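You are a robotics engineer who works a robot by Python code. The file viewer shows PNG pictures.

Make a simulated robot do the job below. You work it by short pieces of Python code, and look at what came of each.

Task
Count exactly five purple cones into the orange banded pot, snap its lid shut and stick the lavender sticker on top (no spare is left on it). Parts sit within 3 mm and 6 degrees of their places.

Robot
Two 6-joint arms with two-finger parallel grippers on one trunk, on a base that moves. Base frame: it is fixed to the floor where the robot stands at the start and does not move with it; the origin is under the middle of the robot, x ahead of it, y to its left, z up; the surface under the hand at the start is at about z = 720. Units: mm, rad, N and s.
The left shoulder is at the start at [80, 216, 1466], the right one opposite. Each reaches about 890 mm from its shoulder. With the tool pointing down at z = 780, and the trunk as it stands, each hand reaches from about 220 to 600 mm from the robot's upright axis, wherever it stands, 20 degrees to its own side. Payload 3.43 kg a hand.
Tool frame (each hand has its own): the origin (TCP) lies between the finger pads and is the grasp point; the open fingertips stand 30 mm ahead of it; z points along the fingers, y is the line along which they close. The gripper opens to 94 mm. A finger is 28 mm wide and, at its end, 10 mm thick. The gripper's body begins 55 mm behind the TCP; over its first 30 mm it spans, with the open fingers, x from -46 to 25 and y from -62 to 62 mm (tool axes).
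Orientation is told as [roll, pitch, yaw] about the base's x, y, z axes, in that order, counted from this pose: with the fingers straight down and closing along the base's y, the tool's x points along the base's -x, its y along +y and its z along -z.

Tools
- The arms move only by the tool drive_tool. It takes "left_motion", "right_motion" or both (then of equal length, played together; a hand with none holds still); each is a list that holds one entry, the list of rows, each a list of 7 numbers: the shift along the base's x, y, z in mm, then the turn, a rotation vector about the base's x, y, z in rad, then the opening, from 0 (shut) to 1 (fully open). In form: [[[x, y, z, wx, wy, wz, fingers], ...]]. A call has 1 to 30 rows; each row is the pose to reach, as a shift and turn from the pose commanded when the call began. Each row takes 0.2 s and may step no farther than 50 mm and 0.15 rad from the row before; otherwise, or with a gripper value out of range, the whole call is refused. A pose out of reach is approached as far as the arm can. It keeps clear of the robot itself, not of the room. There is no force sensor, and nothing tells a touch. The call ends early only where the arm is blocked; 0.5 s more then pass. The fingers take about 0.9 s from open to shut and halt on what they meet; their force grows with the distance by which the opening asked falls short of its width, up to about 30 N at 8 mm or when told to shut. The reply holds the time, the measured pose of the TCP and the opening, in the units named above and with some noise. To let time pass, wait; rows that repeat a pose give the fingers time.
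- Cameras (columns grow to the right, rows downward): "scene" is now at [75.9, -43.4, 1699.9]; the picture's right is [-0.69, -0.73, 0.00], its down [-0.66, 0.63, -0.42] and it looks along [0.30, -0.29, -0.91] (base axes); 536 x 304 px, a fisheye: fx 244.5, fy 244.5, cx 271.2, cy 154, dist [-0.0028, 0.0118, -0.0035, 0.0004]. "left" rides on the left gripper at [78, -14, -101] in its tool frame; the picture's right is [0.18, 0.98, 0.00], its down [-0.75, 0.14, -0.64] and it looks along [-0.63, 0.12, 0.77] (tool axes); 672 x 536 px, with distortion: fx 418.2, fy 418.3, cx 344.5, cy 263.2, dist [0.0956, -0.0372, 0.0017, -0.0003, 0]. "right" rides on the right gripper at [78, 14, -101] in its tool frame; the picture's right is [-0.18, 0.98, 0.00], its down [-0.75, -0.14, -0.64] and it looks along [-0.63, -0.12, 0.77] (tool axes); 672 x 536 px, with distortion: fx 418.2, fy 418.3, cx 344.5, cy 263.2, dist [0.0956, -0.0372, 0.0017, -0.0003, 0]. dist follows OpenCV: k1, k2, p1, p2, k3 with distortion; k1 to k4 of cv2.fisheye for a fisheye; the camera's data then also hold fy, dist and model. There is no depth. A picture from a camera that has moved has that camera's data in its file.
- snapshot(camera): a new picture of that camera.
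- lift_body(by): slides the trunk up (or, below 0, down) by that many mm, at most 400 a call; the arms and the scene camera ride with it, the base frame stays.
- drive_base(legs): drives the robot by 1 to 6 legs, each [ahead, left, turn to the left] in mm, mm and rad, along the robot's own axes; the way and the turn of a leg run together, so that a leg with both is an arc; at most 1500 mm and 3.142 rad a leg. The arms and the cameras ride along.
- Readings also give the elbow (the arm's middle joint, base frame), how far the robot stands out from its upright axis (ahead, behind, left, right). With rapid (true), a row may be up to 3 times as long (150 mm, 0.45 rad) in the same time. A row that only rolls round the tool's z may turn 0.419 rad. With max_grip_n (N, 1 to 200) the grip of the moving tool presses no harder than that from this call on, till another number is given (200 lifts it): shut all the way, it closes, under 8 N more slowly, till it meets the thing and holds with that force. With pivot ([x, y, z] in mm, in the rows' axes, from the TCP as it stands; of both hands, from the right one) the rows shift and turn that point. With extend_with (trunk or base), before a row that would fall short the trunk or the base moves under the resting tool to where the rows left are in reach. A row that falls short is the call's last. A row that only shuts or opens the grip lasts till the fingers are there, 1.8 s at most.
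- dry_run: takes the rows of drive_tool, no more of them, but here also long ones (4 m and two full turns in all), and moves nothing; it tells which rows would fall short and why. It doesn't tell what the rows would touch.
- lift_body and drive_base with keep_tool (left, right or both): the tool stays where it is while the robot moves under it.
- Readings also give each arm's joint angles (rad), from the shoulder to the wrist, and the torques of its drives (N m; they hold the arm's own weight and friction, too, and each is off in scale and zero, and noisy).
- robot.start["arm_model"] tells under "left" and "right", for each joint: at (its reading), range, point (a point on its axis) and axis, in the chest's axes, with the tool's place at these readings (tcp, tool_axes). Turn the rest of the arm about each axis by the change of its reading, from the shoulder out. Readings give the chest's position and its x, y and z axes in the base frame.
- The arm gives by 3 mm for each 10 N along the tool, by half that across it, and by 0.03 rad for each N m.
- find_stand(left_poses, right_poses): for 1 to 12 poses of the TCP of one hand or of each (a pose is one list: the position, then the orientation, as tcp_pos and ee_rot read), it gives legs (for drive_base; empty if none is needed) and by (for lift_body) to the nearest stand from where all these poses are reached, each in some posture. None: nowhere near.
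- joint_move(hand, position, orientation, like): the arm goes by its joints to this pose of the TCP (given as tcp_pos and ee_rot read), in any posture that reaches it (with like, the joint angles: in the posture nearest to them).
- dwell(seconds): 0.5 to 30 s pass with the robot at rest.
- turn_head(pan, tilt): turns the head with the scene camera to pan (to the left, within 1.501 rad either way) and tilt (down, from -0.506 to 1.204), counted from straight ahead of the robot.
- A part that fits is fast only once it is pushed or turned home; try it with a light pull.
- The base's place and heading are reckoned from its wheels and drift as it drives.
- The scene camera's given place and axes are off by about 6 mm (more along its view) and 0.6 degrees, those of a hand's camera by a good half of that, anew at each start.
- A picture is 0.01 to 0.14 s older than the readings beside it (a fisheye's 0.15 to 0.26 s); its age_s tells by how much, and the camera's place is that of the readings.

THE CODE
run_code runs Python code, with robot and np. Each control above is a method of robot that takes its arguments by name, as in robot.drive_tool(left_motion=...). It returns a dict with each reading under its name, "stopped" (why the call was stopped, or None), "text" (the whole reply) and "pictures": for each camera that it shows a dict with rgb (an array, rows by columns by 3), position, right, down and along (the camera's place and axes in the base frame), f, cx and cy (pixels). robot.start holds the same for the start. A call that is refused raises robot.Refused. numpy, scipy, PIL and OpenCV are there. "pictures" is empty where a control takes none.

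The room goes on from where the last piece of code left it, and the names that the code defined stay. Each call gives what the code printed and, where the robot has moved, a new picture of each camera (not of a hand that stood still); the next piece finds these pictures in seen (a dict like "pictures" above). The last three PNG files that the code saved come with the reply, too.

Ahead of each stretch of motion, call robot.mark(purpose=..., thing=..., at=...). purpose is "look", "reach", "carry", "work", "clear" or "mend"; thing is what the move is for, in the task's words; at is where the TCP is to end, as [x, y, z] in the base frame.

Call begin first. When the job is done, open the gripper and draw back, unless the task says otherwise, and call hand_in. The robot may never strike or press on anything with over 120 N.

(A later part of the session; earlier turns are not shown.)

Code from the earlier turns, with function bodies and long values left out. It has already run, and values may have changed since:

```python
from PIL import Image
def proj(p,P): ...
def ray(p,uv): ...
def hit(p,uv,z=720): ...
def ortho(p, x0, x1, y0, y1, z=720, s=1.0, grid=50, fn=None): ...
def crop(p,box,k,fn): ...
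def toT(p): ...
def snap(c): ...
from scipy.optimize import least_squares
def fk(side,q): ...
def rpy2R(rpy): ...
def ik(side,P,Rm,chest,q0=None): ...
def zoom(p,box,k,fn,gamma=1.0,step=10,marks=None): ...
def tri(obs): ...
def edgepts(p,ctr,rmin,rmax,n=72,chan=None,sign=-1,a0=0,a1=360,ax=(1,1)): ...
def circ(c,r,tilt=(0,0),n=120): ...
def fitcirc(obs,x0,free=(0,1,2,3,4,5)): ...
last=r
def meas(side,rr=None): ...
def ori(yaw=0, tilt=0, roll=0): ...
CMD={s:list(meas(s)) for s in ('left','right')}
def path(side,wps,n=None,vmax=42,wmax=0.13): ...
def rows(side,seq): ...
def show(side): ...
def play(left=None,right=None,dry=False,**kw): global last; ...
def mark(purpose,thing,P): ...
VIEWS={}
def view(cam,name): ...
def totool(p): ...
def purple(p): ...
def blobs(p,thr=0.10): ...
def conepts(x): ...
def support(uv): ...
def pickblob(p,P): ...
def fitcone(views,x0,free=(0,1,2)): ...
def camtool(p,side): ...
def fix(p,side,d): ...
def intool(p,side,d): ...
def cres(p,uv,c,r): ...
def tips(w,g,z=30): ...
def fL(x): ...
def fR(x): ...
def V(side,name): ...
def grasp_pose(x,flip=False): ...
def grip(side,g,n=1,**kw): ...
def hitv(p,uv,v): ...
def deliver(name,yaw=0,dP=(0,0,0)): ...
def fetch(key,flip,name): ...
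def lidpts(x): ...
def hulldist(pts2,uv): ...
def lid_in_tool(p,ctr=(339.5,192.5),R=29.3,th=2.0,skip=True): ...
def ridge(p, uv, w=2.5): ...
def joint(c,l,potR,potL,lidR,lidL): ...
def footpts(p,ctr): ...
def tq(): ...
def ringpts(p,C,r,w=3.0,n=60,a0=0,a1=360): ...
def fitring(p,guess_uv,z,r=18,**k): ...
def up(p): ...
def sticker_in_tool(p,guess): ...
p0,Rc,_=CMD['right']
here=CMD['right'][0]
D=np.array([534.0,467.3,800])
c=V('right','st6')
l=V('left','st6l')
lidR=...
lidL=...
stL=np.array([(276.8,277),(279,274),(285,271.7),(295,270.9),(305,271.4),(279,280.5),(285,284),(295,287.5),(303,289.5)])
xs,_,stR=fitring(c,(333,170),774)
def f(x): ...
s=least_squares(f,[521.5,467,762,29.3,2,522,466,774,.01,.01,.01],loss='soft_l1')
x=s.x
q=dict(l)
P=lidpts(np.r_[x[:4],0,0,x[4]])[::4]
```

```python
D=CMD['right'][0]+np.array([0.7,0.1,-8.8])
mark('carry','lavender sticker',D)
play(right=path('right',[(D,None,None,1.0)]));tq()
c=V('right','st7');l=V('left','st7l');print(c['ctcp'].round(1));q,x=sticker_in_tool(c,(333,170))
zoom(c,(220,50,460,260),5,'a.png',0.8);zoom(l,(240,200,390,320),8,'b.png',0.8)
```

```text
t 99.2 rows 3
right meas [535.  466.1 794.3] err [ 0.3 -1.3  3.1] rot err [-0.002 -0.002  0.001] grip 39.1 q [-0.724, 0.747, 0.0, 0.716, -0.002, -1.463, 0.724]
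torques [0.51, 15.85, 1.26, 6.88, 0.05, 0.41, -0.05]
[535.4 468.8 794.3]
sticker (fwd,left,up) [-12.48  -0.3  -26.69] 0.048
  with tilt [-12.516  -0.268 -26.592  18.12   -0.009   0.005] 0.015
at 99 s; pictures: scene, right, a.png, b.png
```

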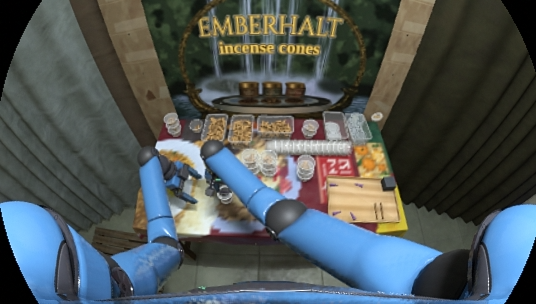

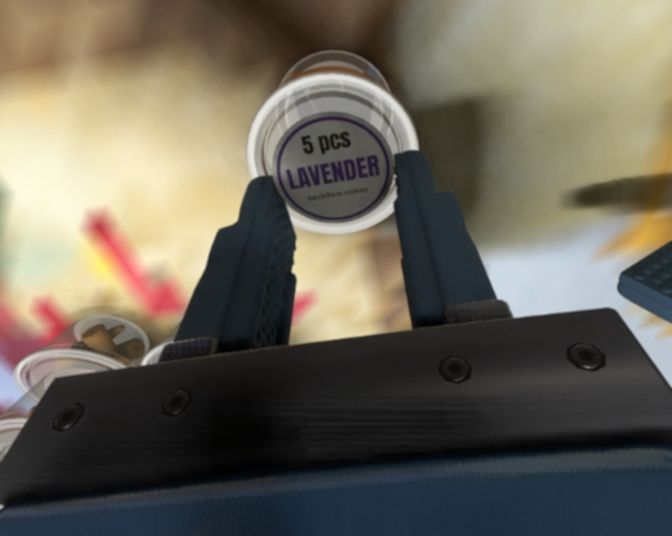

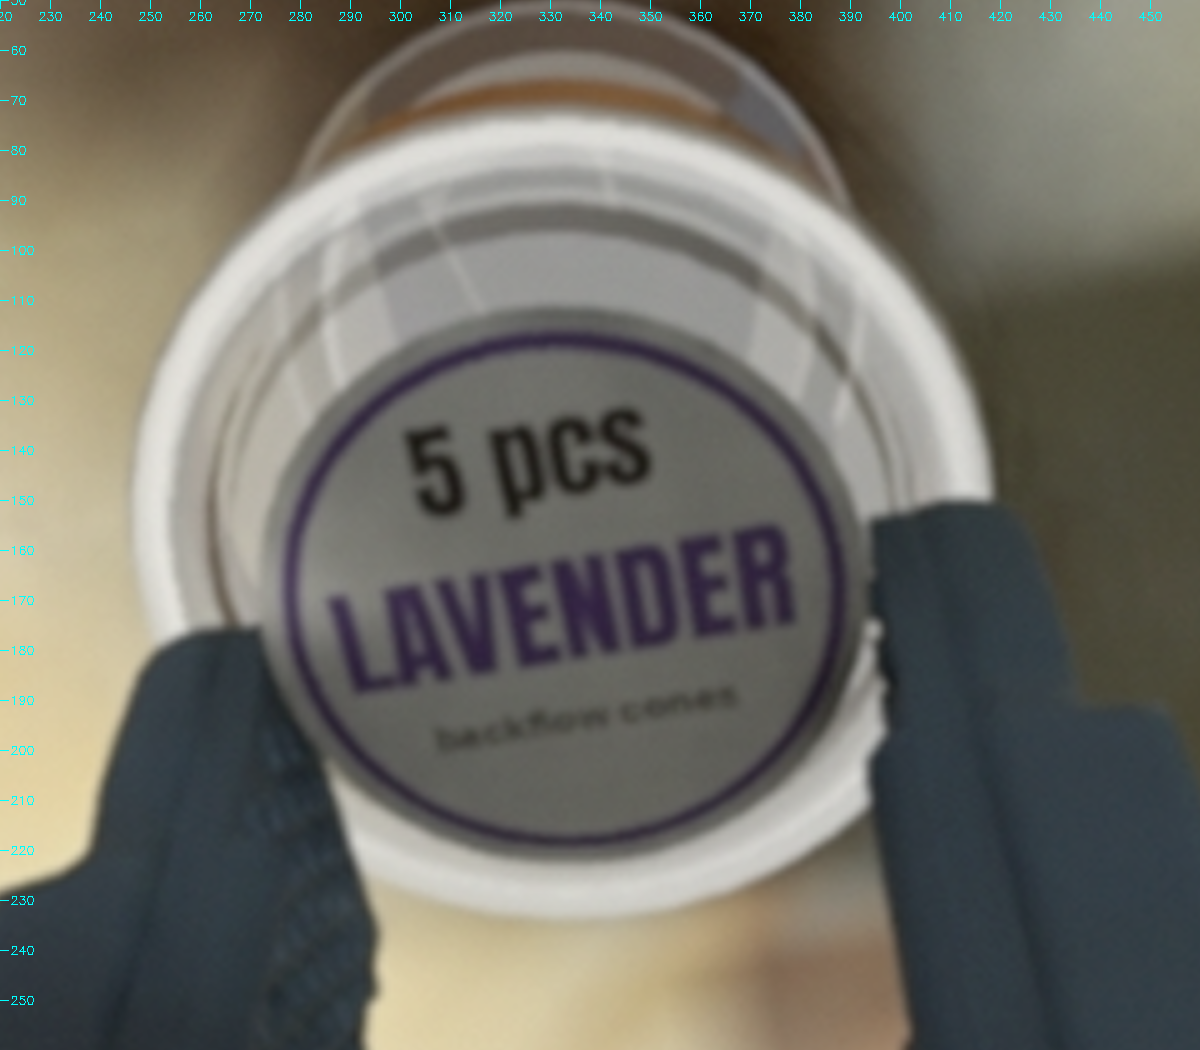

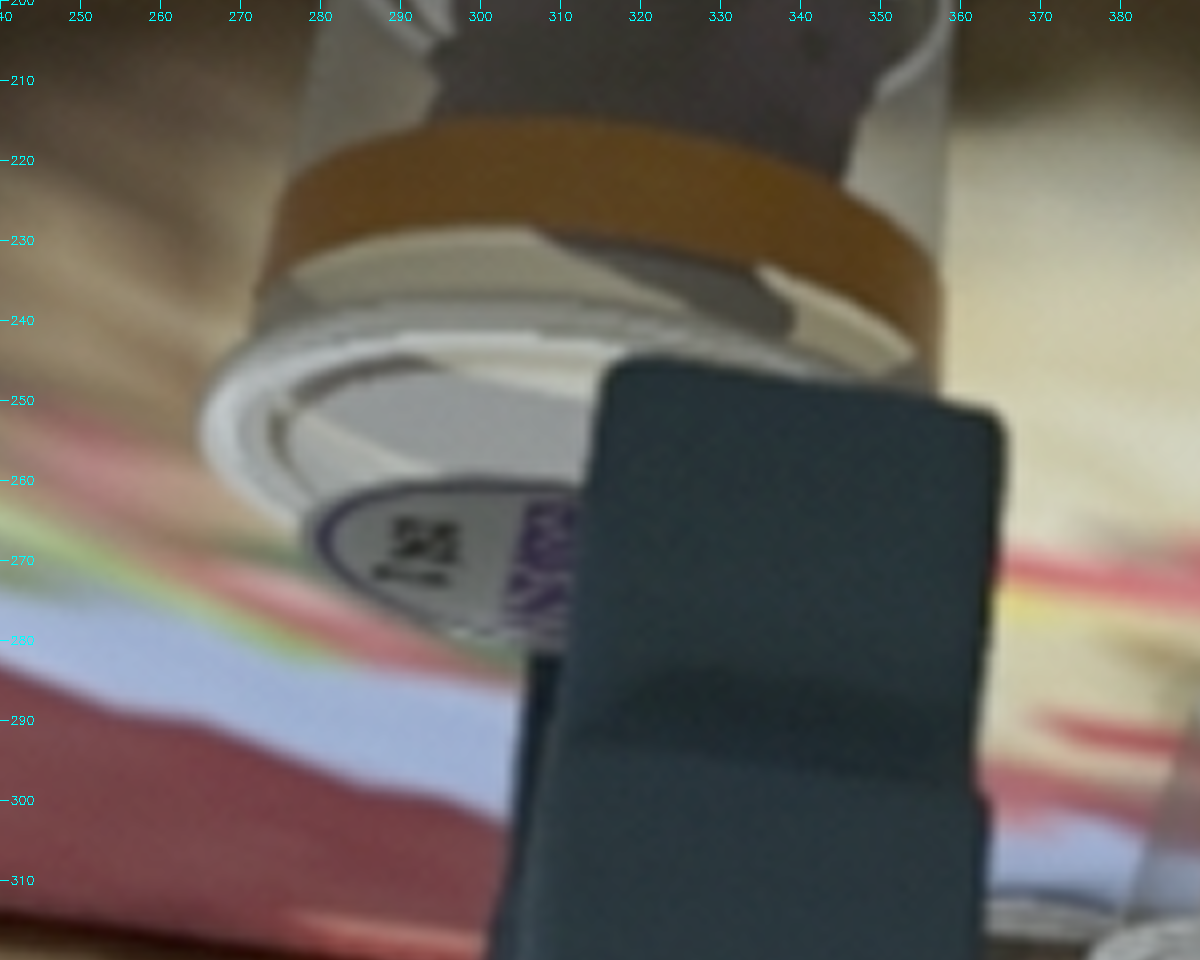

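```python
lidR=np.array([(332,71.5),(310,73.7),(288,82),(267,97.5),(252,120),(246.3,143),(246.7,162),(251,178),(355,74),(378,83),(397,98),(411,118),(418,138),(418.7,149),(295,223),(312,230.5),(335,234),(360,230.3),(380,221),(393,211.5)])
lidL=np.array([(264.7,254),(266.3,248.3),(273,242.5),(286,238.3),(301,237),(316,238),(331,241.3),(266.3,260),(272,265.3)])
stL=np.array([(280,267),(282,264),(288,261.5),(298,260.3),(308,260.7),(282,271),(288,275),(298,278.7),(307,280.7)])
xs,_,stR=fitring(c,(333,170),768)
def f(x):
    q=dict(l);q['position']=l['position']+x[8:11]
    P=lidpts(np.r_[x[:4],0,0,x[4]])
    return np.r_[hulldist(proj(c,P),lidR)/0.5,hulldist(proj(q,P),lidL)/0.4,cres(c,stR,x[5:8],18.12)/0.5,cres(q,stL,x[5:8],18.12)/0.4,x[8:11]/2.5,(x[3]-29.5)/0.2]
s=least_squares(f,[521.5,467,762,29.3,2,522,466,768,.01,.01,.01],loss='soft_l1');x=s.x;print(x.round(2),np.sqrt(np.mean(s.fun**2)));print('sticker-lid',(x[5:8]-x[:3]).round(2))
```

```text
[523.56 468.18 759.53  29.53   1.86 522.88 468.48 767.66   1.82   0.08  -4.24] 0.8622485330215943
sticker-lid [-0.68  0.3   8.14]
at 99 s; pictures: none, as the robot has not moved
```

```python
p0,Rc,_=CMD['right'];D=p0+np.array([0.4,-0.1,1.6])
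mark('carry','lavender sticker',D)
play(right=[(D,Rc,37),(D,Rc,47)]);tq()
c=V('right','st8');l=V('left','st8l');print(c['ctcp'].round(1))
zoom(c,(220,50,460,260),5,'a.png',0.8);zoom(l,(240,200,390,320),8,'b.png',0.8)
```

```text
t 100.1 rows 2
right meas [534.7 467.2 794.1] err [-0.4 -0.1  1.3] rot err [ 0.    -0.004  0.001] grip 47.2 q [-0.723, 0.744, 0.0, 0.721, -0.002, -1.464, 0.723]
torques [0.56, 16.33, 1.29, 7.54, -0.09, 0.08, -0.13]
[535.8 467.7 794.5]
at 100 s; pictures: scene, right, a.png, b.png
```

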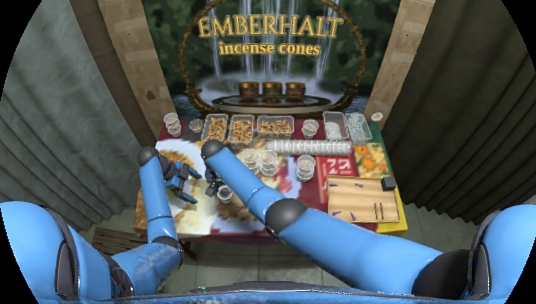

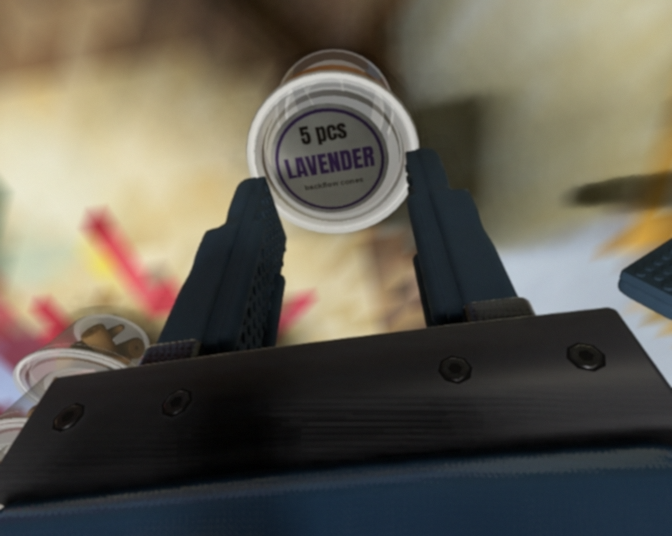

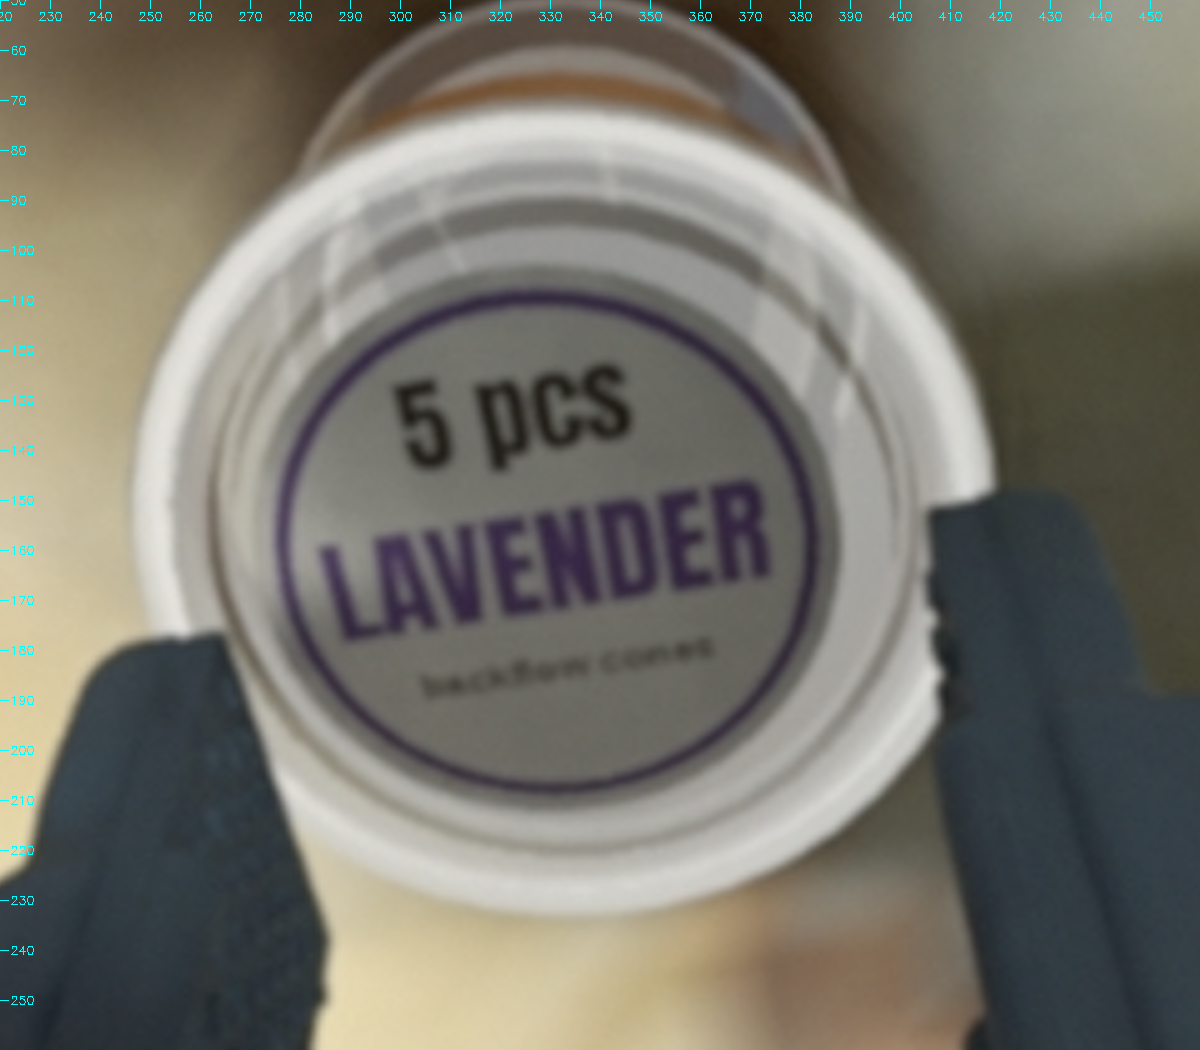

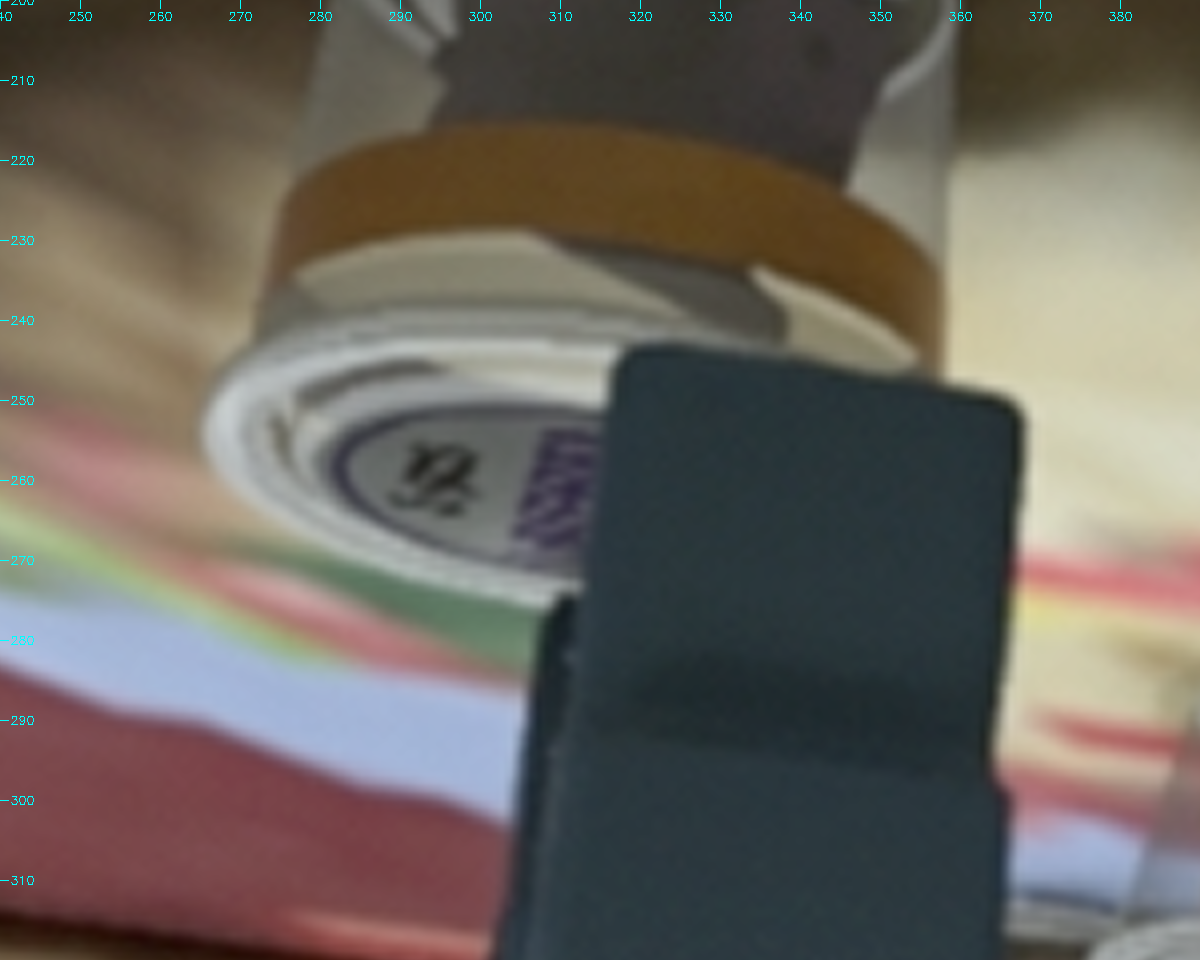

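```python
lidR=np.array([(332,70.3),(310,72.5),(288,81),(267,96.5),(252,119),(246.4,143),(246.8,162),(251,178),(355,73),(378,82),(397,97),(411,117),(418,137),(419,147),(283,213),(295,222),(312,229.7),(335,233.3),(360,229.7),(380,220.3),(396,207.5),(407,194)])
lidL=np.array([(265,254),(266.5,248.3),(273,242.7),(286,238.6),(301,237.4),(316,238.3),(266.5,260),(272,265.3),(283,270.7),(295,274),(307,276)])
stL=np.array([(282.3,258.7),(284,255.3),(290,252.5),(300,251),(311,251.2),(284,262),(290,266),(300,269.3),(310,271)])
xs,_,stR=fitring(c,(330,160),762)
def f(x):
    q=dict(l);q['position']=l['position']+x[8:11]
    P=lidpts(np.r_[x[:4],0,0,x[4]])
    return np.r_[hulldist(proj(c,P),lidR)/0.5,hulldist(proj(q,P),lidL)/0.4,cres(c,stR,x[5:8],18.12)/0.5,cres(q,stL,x[5:8],18.12)/0.4,x[8:11]/2.5,(x[3]-29.5)/0.2]
s=least_squares(f,[521.5,467,762,29.3,2,522,466,762,.01,.01,.01],loss='soft_l1');x=s.x;print(x.round(2),np.sqrt(np.mean(s.fun**2)));print('sticker-lid',(x[5:8]-x[:3]).round(2))
print(fitcirc([(c,stR)],list(x[5:8])+[18.12,0,0],free=(0,1,2,4,5)))
print('lid rel tcp',(x[:3]-c['ctcp']).round(1));XS=x
```

```text
[523.69 467.2  759.48  29.46   2.32 523.11 466.07 760.74   1.62   0.52  -3.91] 1.0855565735761055
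sticker-lid [-0.58 -1.13  1.26]
(array([523.0595352 , 466.10127897, 760.87256405,  18.12      ,  -0.00890138,   0.00625841]), np.float64(0.016805881619326613))
lid rel tcp [-12.1  -0.5 -35. ]
at 100 s; pictures: none, as the robot has not moved
```

```python
p0,Rc,_=CMD['right'];C=p0+np.array([-12.4,-0.9,0]);print(p0)
mark('work','lavender sticker',C+[0,0,-7])
play(right=[(p0+[0,0,5],Rc,47),(p0+[-3,-0.2,9],Rc,30),(p0+[-9,-0.7,10],Rc,8),(C+[0,0,9],Rc,0),(C+[0,0,7.5],Rc,0),(C+[0,0,6],Rc,0)],max_grip_n=15)
print(last['right_gripper_width'])
if last['right_gripper_width']<6:
    play(right=[(C+[0,0,dz],Rc,0) for dz in (3,0,-3,-5.5,-7,-7,-7,-7)]);tq()
c=V('right','st9');l=V('left','st9l');print(c['ctcp'].round(1))
zoom(c,(220,80,460,290),5,'a.png',0.8);zoom(l,(240,200,390,320),8,'b.png',0.8)
```

```text
[535.1 467.3 792.8]
t 101.8 rows 6
right meas [522.9 466.4 799. ] err [ 0.2 -0.   0.2] rot err [ 0.    -0.004  0.001] grip 13.5 q [-0.737, 0.688, 0.0, 0.841, -0.002, -1.527, 0.737]
13.5
[522.7 467.4 798.7]
at 102 s; pictures: scene, right, a.png, b.png
```

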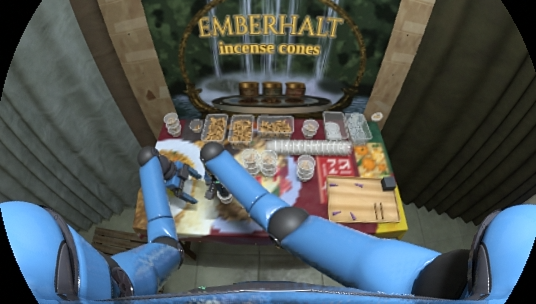

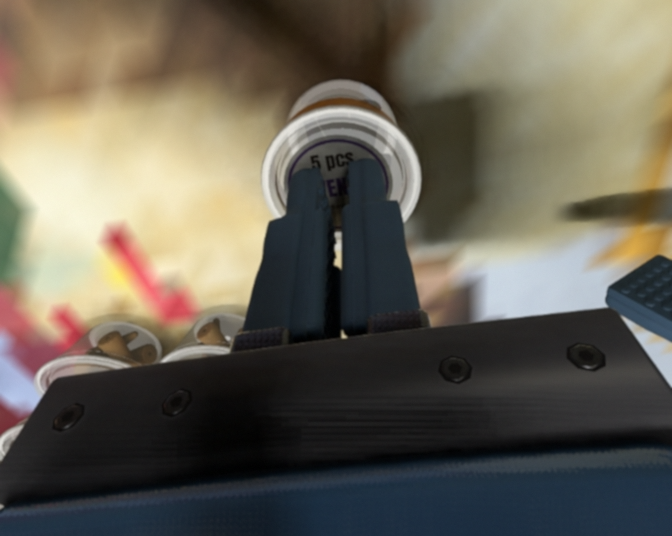

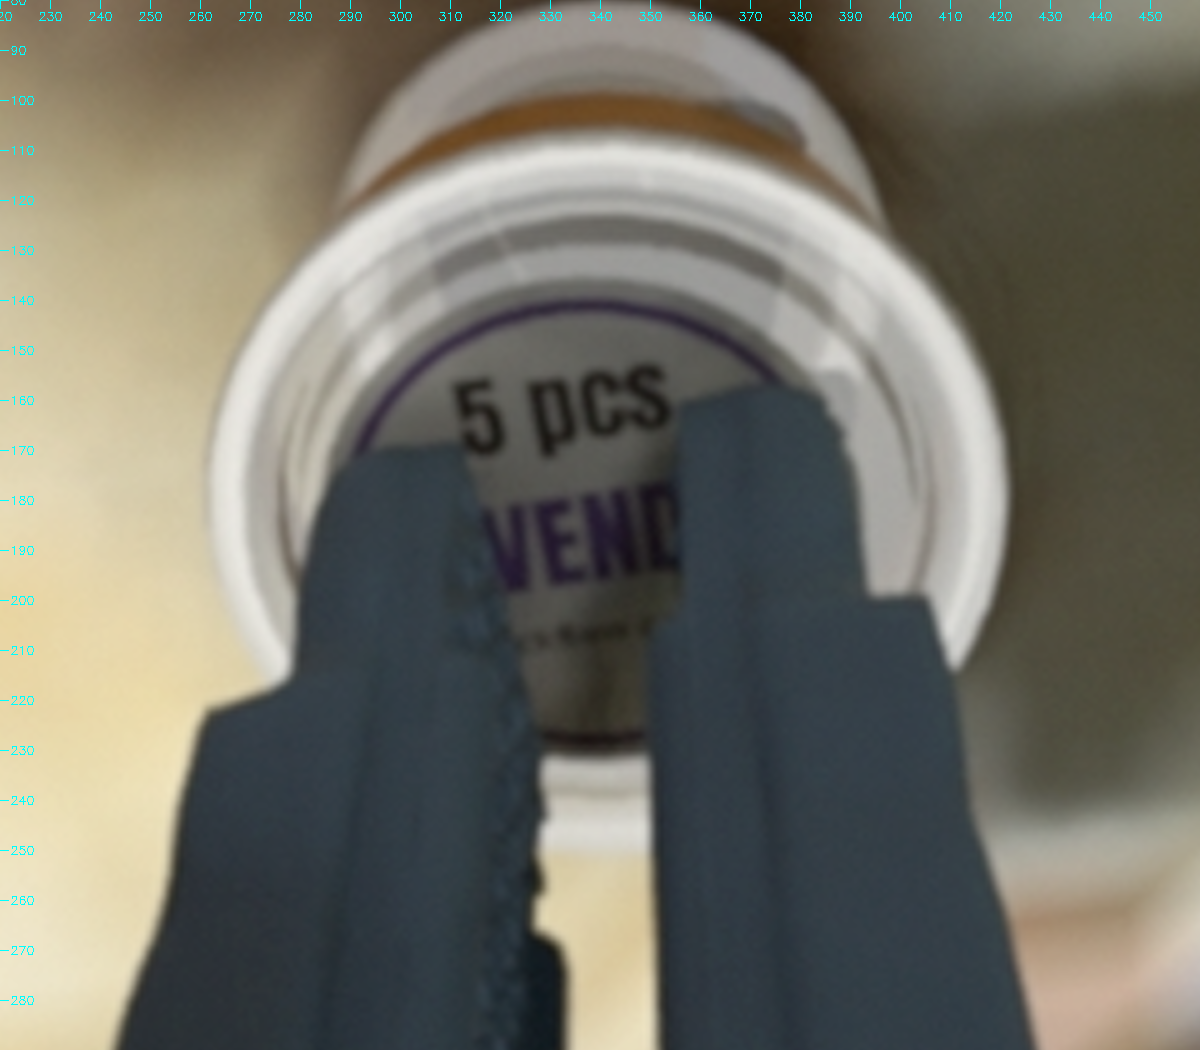

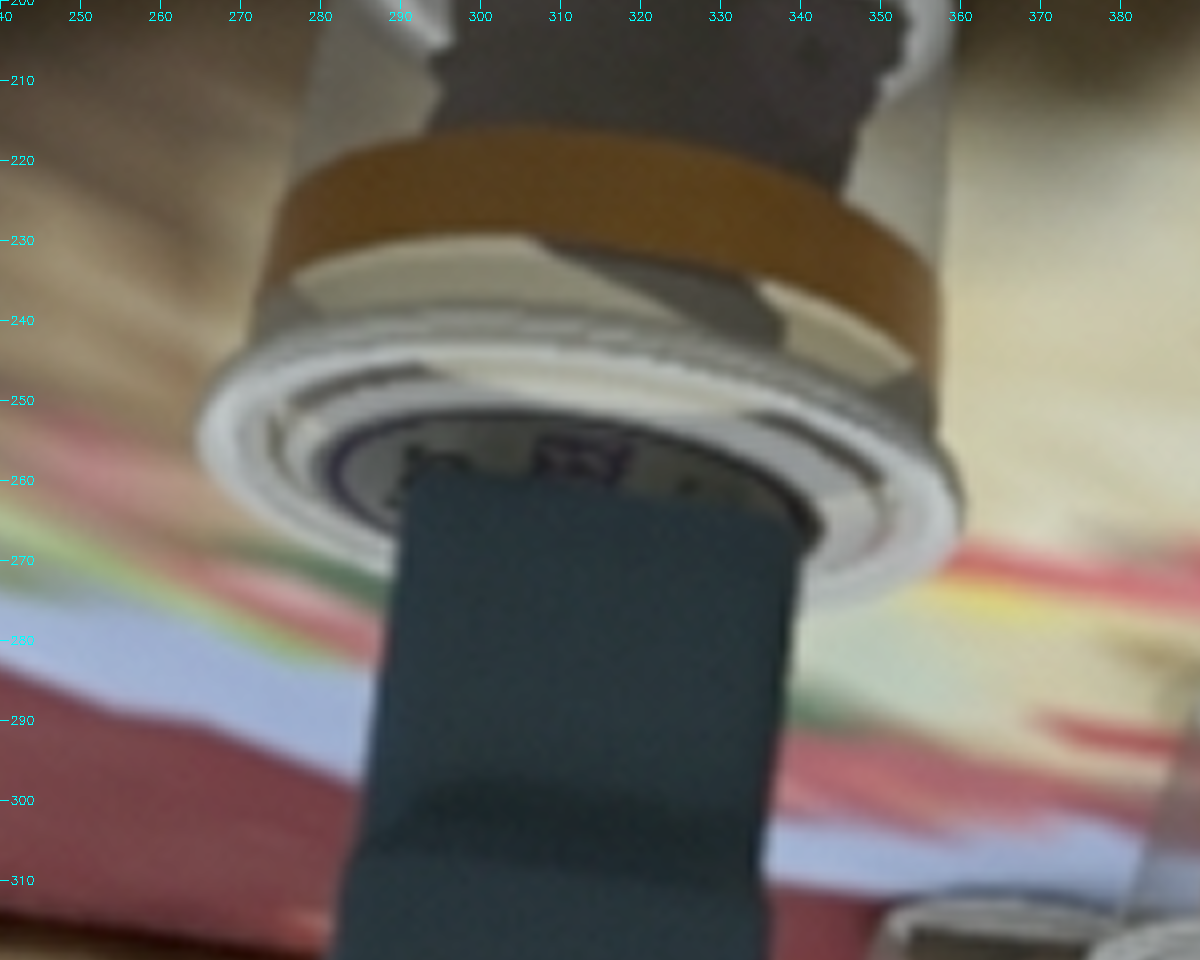

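```python
mark('work','lavender sticker',C+[0,0,-8])
play(right=[(C+[0,0,dz],Rc,0) for dz in (5,3.5,1.5,-1.5,-4.5,-7,-8,-8,-8,-8,-8)]);tq()
c=V('right','st10');l=V('left','st10l');print(c['ctcp'].round(1))
zoom(c,(220,80,460,290),5,'a.png',0.8);zoom(l,(240,200,390,320),8,'b.png',0.8)
```

```text
t 104.5 rows 11
right meas [524.  468.  793.8] err [1.3 1.6 9. ] rot err [ 0.002 -0.004  0.001] grip 0.0 q [-0.737, 0.703, 0.0, 0.794, 0.0, -1.492, 0.737]
torques [0.43, 9.03, 0.85, 3.8, 0.04, 0.72, -0.06]
[523.7 468.6 793.4]
at 105 s; pictures: scene, right, a.png, b.png
```

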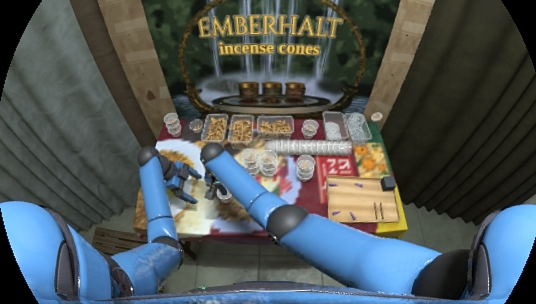

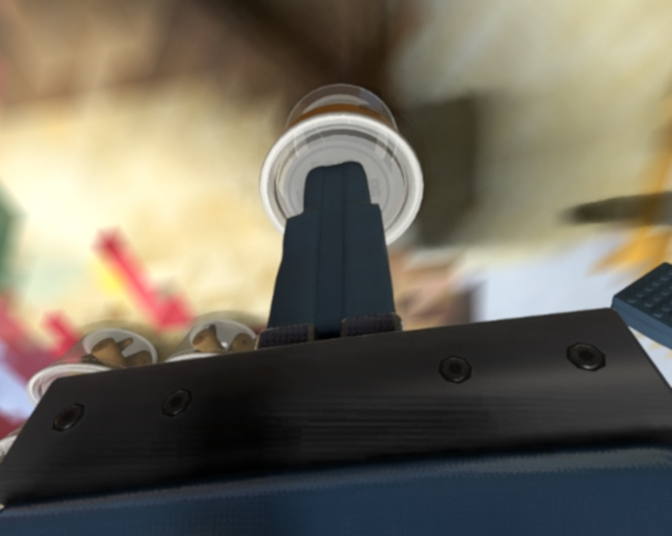

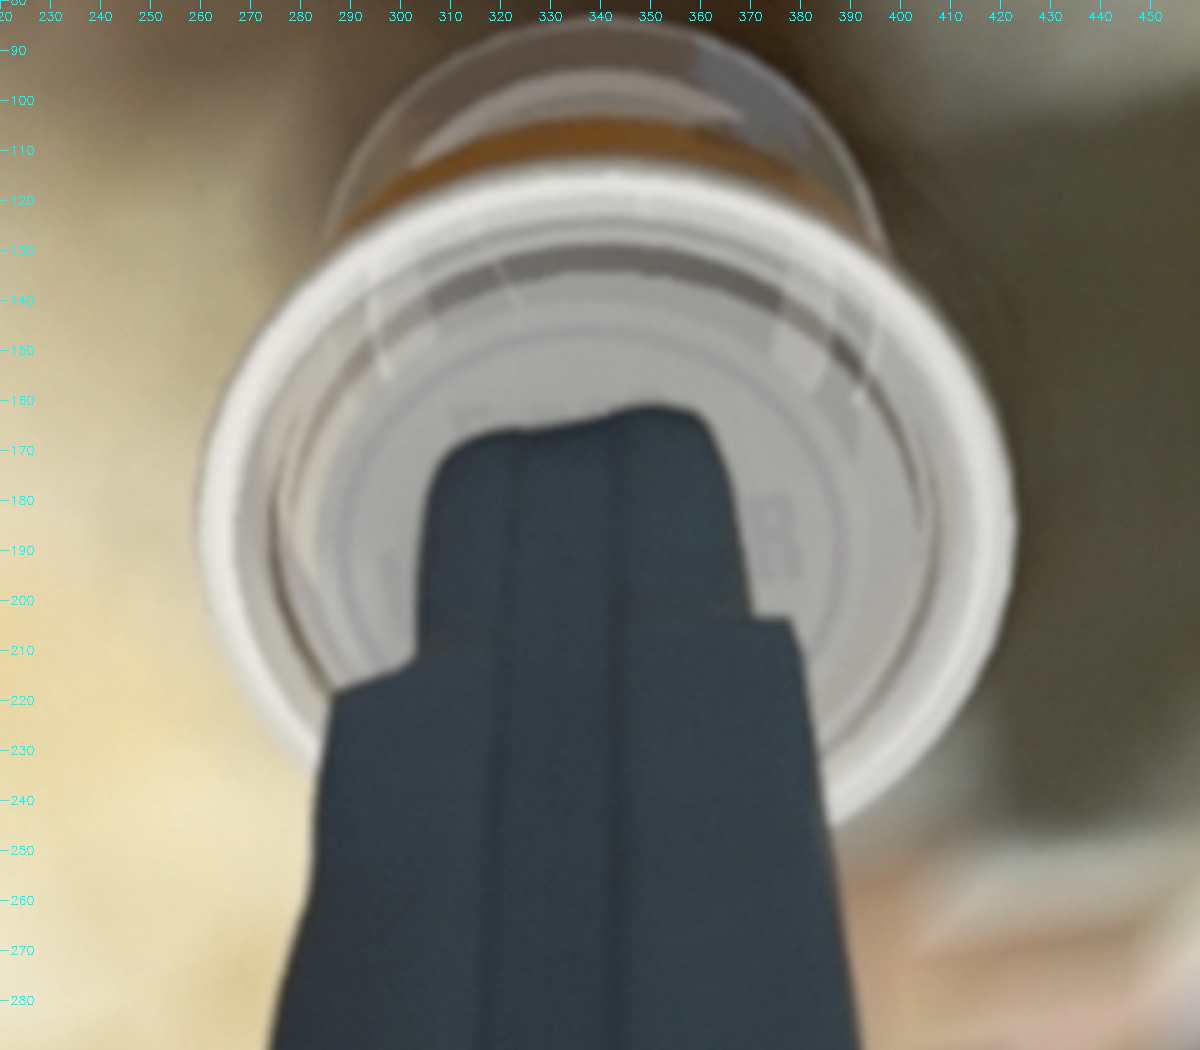

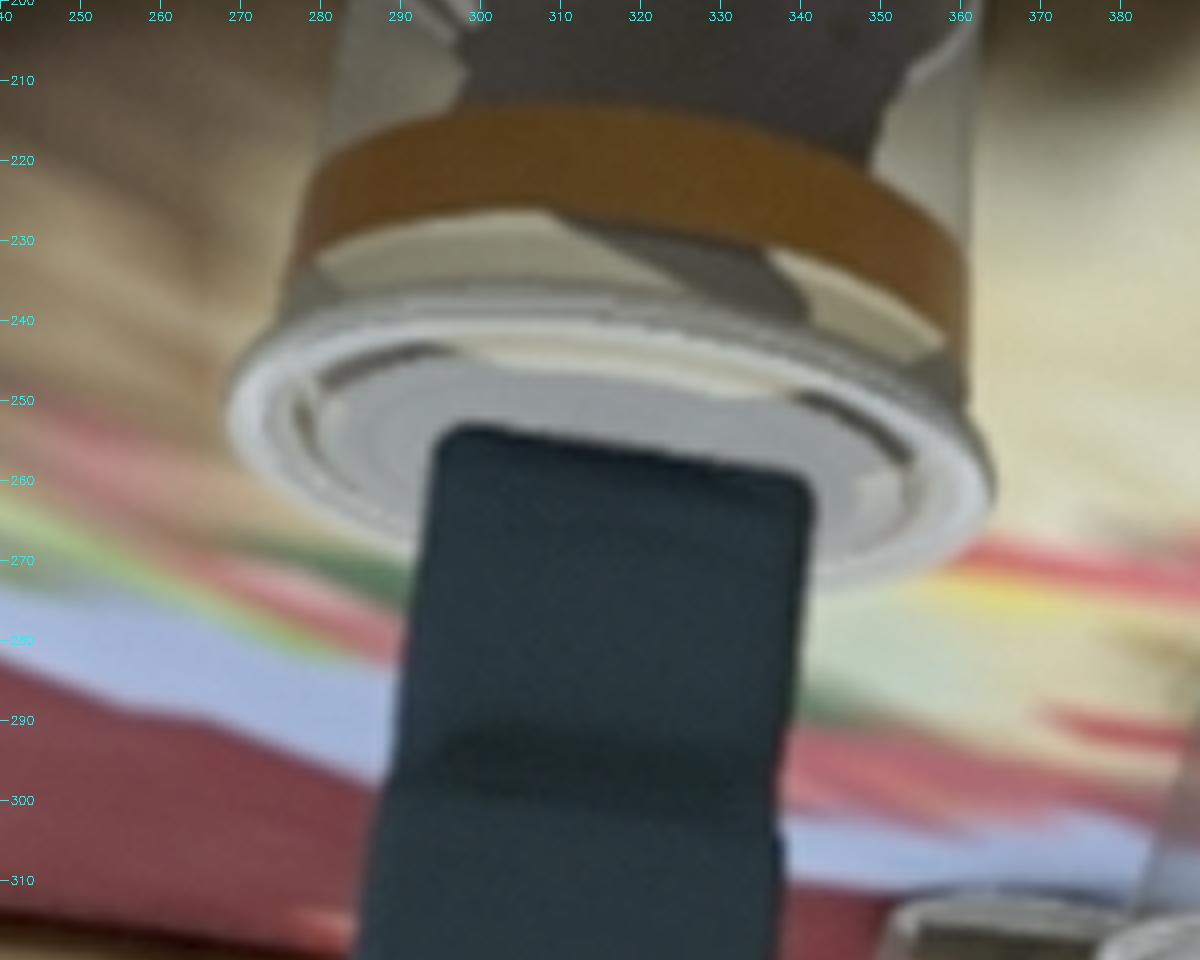

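```python
mark('clear','lavender sticker',C+[0,0,32])
play(right=[(C+[0,0,-4],Rc,0),(C+[0,0,2],Rc,0),(C+[0,0,10],Rc,0),(C+[0,0,20],Rc,40),(C+[0,0,28],Rc,80),(C+[0,0,32],Rc,94)],max_grip_n=200);tq()
c=V('right','st11');l=V('left','st11l');print(c['ctcp'].round(1))
zoom(c,(240,50,440,240),6,'a.png',0.8);zoom(l,(240,160,390,310),7,'b.png',0.8)
```

```text
t 106.2 rows 6
right meas [522.6 465.9 824.7] err [-0.1 -0.5 -0.1] rot err [ 0.    -0.004  0.001] grip 94.3 q [-0.737, 0.67, 0.0, 0.955, 0.0, -1.621, 0.735]
torques [0.84, 18.17, 1.11, 8.1, 0.0, 0.16, -0.05]
[522.9 465.  825.4]
at 106 s; pictures: scene, right, a.png, b.png
```

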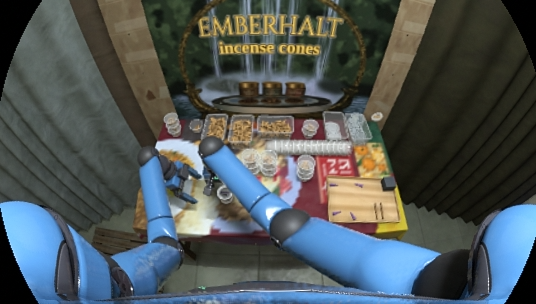

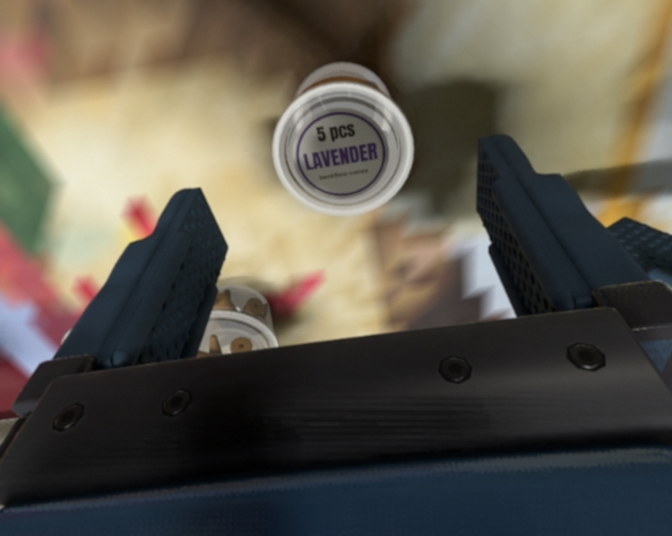

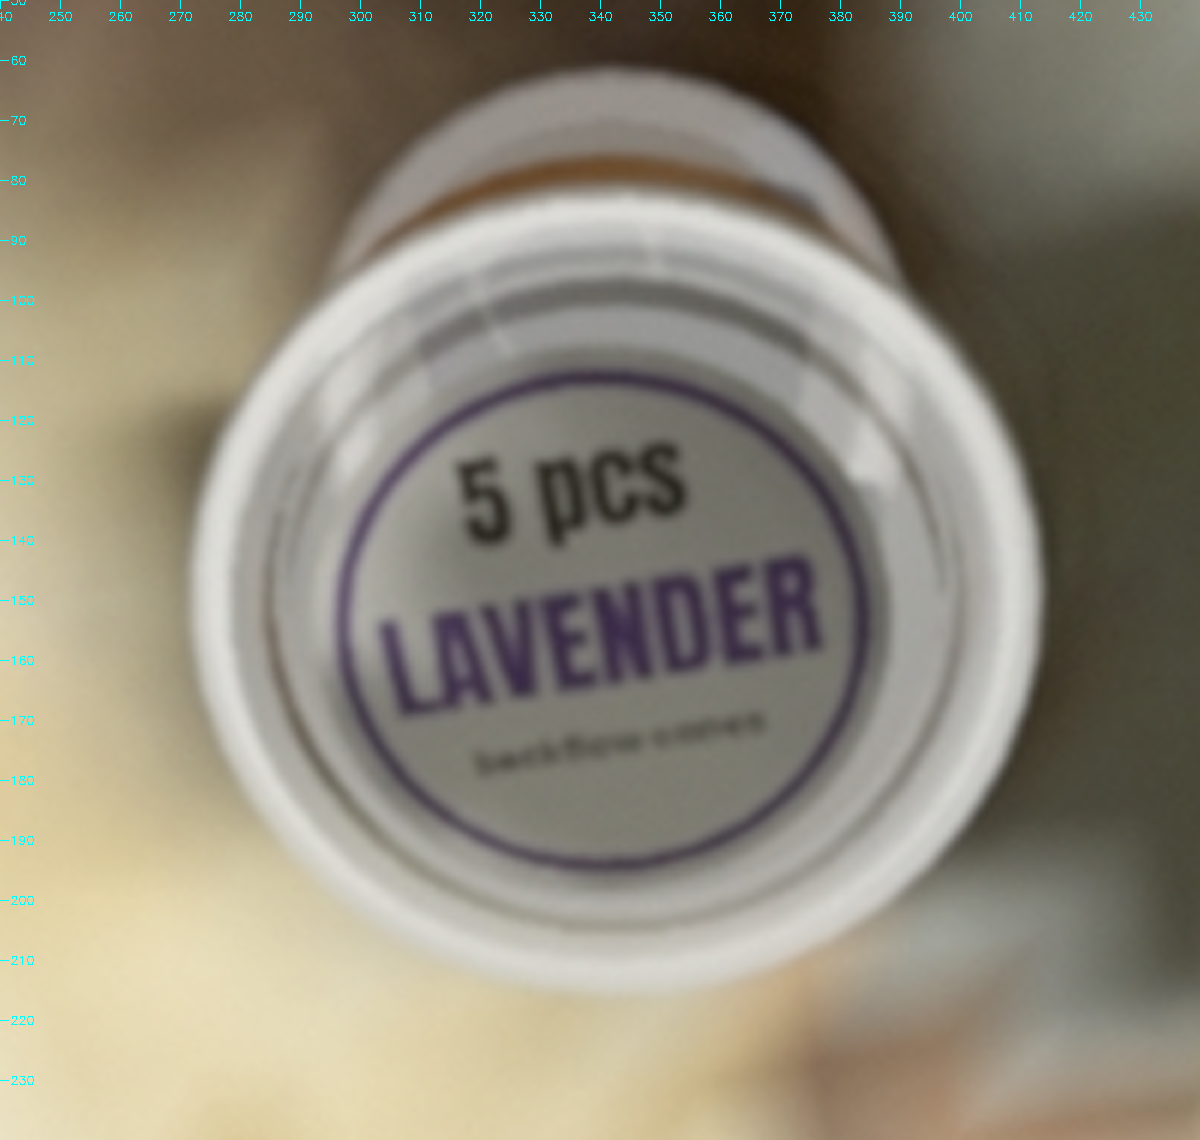

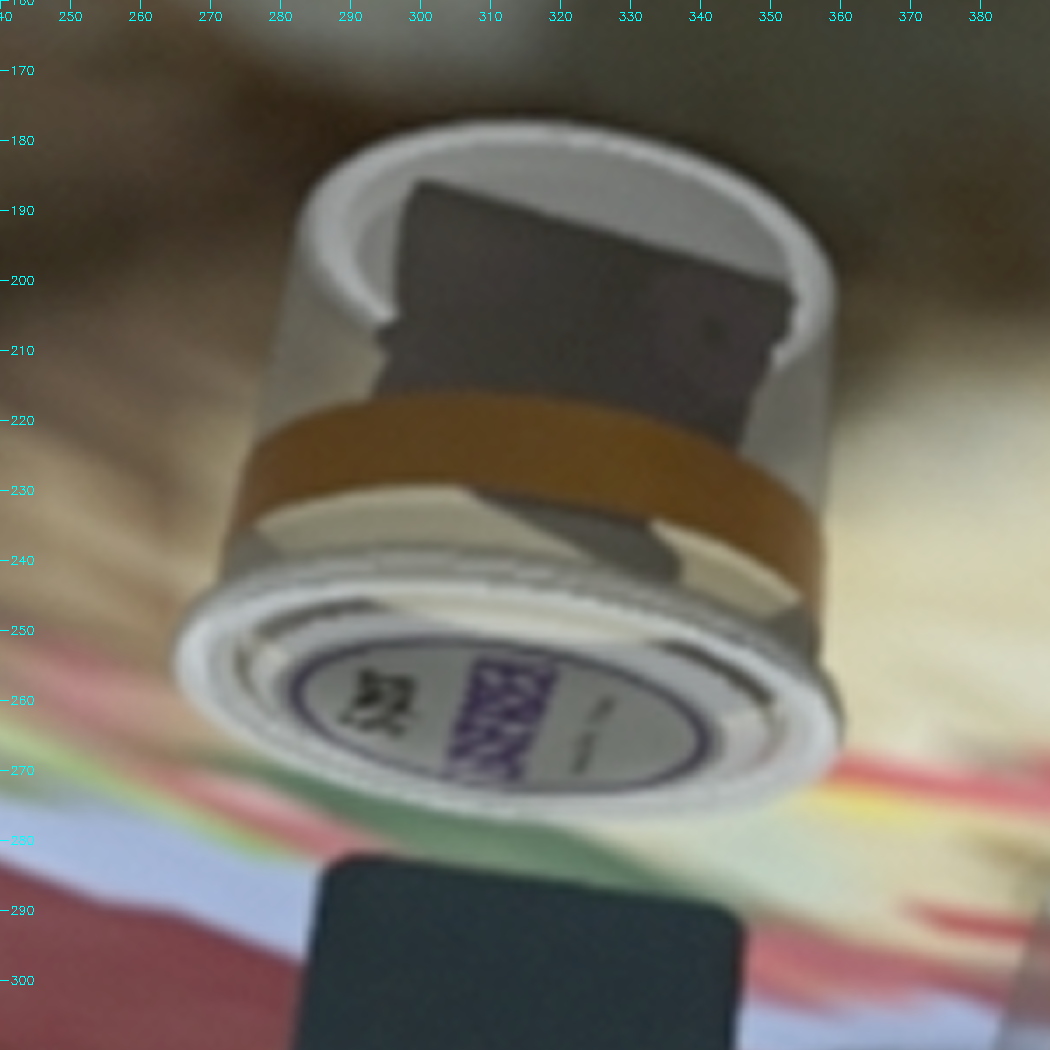

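```python
def rel_left(p):
    # ring centre and lid outline ends in the left picture
    x,res,e=fitring(p,(311.5,262),762.5,w=4.0);return x
b0=VIEWS['st11l']
mark('work','lavender sticker',C+[0.6,2.4,0.2])
play(right=[(C+[0,0,30],Rc,0),(C+[0,0,26],Rc,0),(C+[0,0,21],Rc,0),(C+[0,0,16],Rc,0),(C+[0,0,11],Rc,0),(C+[0,0,7],Rc,0),(C+[0,0,4],Rc,0),(C+[0,0,2],Rc,0),(C+[0,0,0.2],Rc,0)]);tq()
a0=V('right','t0');l0=V('left','t0l')
if last['right_gripper_width']<3:
    play(right=[(C+[0.3,1.2,0.2],Rc,0),(C+[0.6,2.4,0.2],Rc,0)]);tq()
a1=V('right','t1');l1=V('left','t1l')
zoom(a0,(240,70,440,260),5,'a.png',0.8);zoom(a1,(240,70,440,260),5,'b.png',0.8)
im=[]
for p in (l0,l1):
    zoom(p,(250,165,380,290),6,'tmp.png',0.8);im.append(np.array(Image.open('tmp.png')))
import os;os.remove('tmp.png');Image.fromarray(np.hstack(im)).save('c.png')
```

```text
t 108.2 rows 9
right meas [522.4 466.8 794.8] err [-0.3  0.4  1.8] rot err [ 0.001 -0.003  0.   ] grip 0.1 q [-0.738, 0.693, 0.0, 0.819, 0.0, -1.51, 0.737]
torques [1.22, 16.24, 1.04, 7.73, 0.01, 0.35, -0.09]
t 109.0 rows 2
right meas [523.2 469.8 794.3] err [-0.1  1.   1.3] rot err [ 0.001 -0.003  0.   ] grip 0.1 q [-0.74, 0.703, 0.0, 0.799, 0.0, -1.501, 0.738]
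torques [0.04, 16.01, 0.99, 6.64, 0.12, 0.48, -0.03]
at 109 s; pictures: scene, right, a.png, b.png, c.png
```

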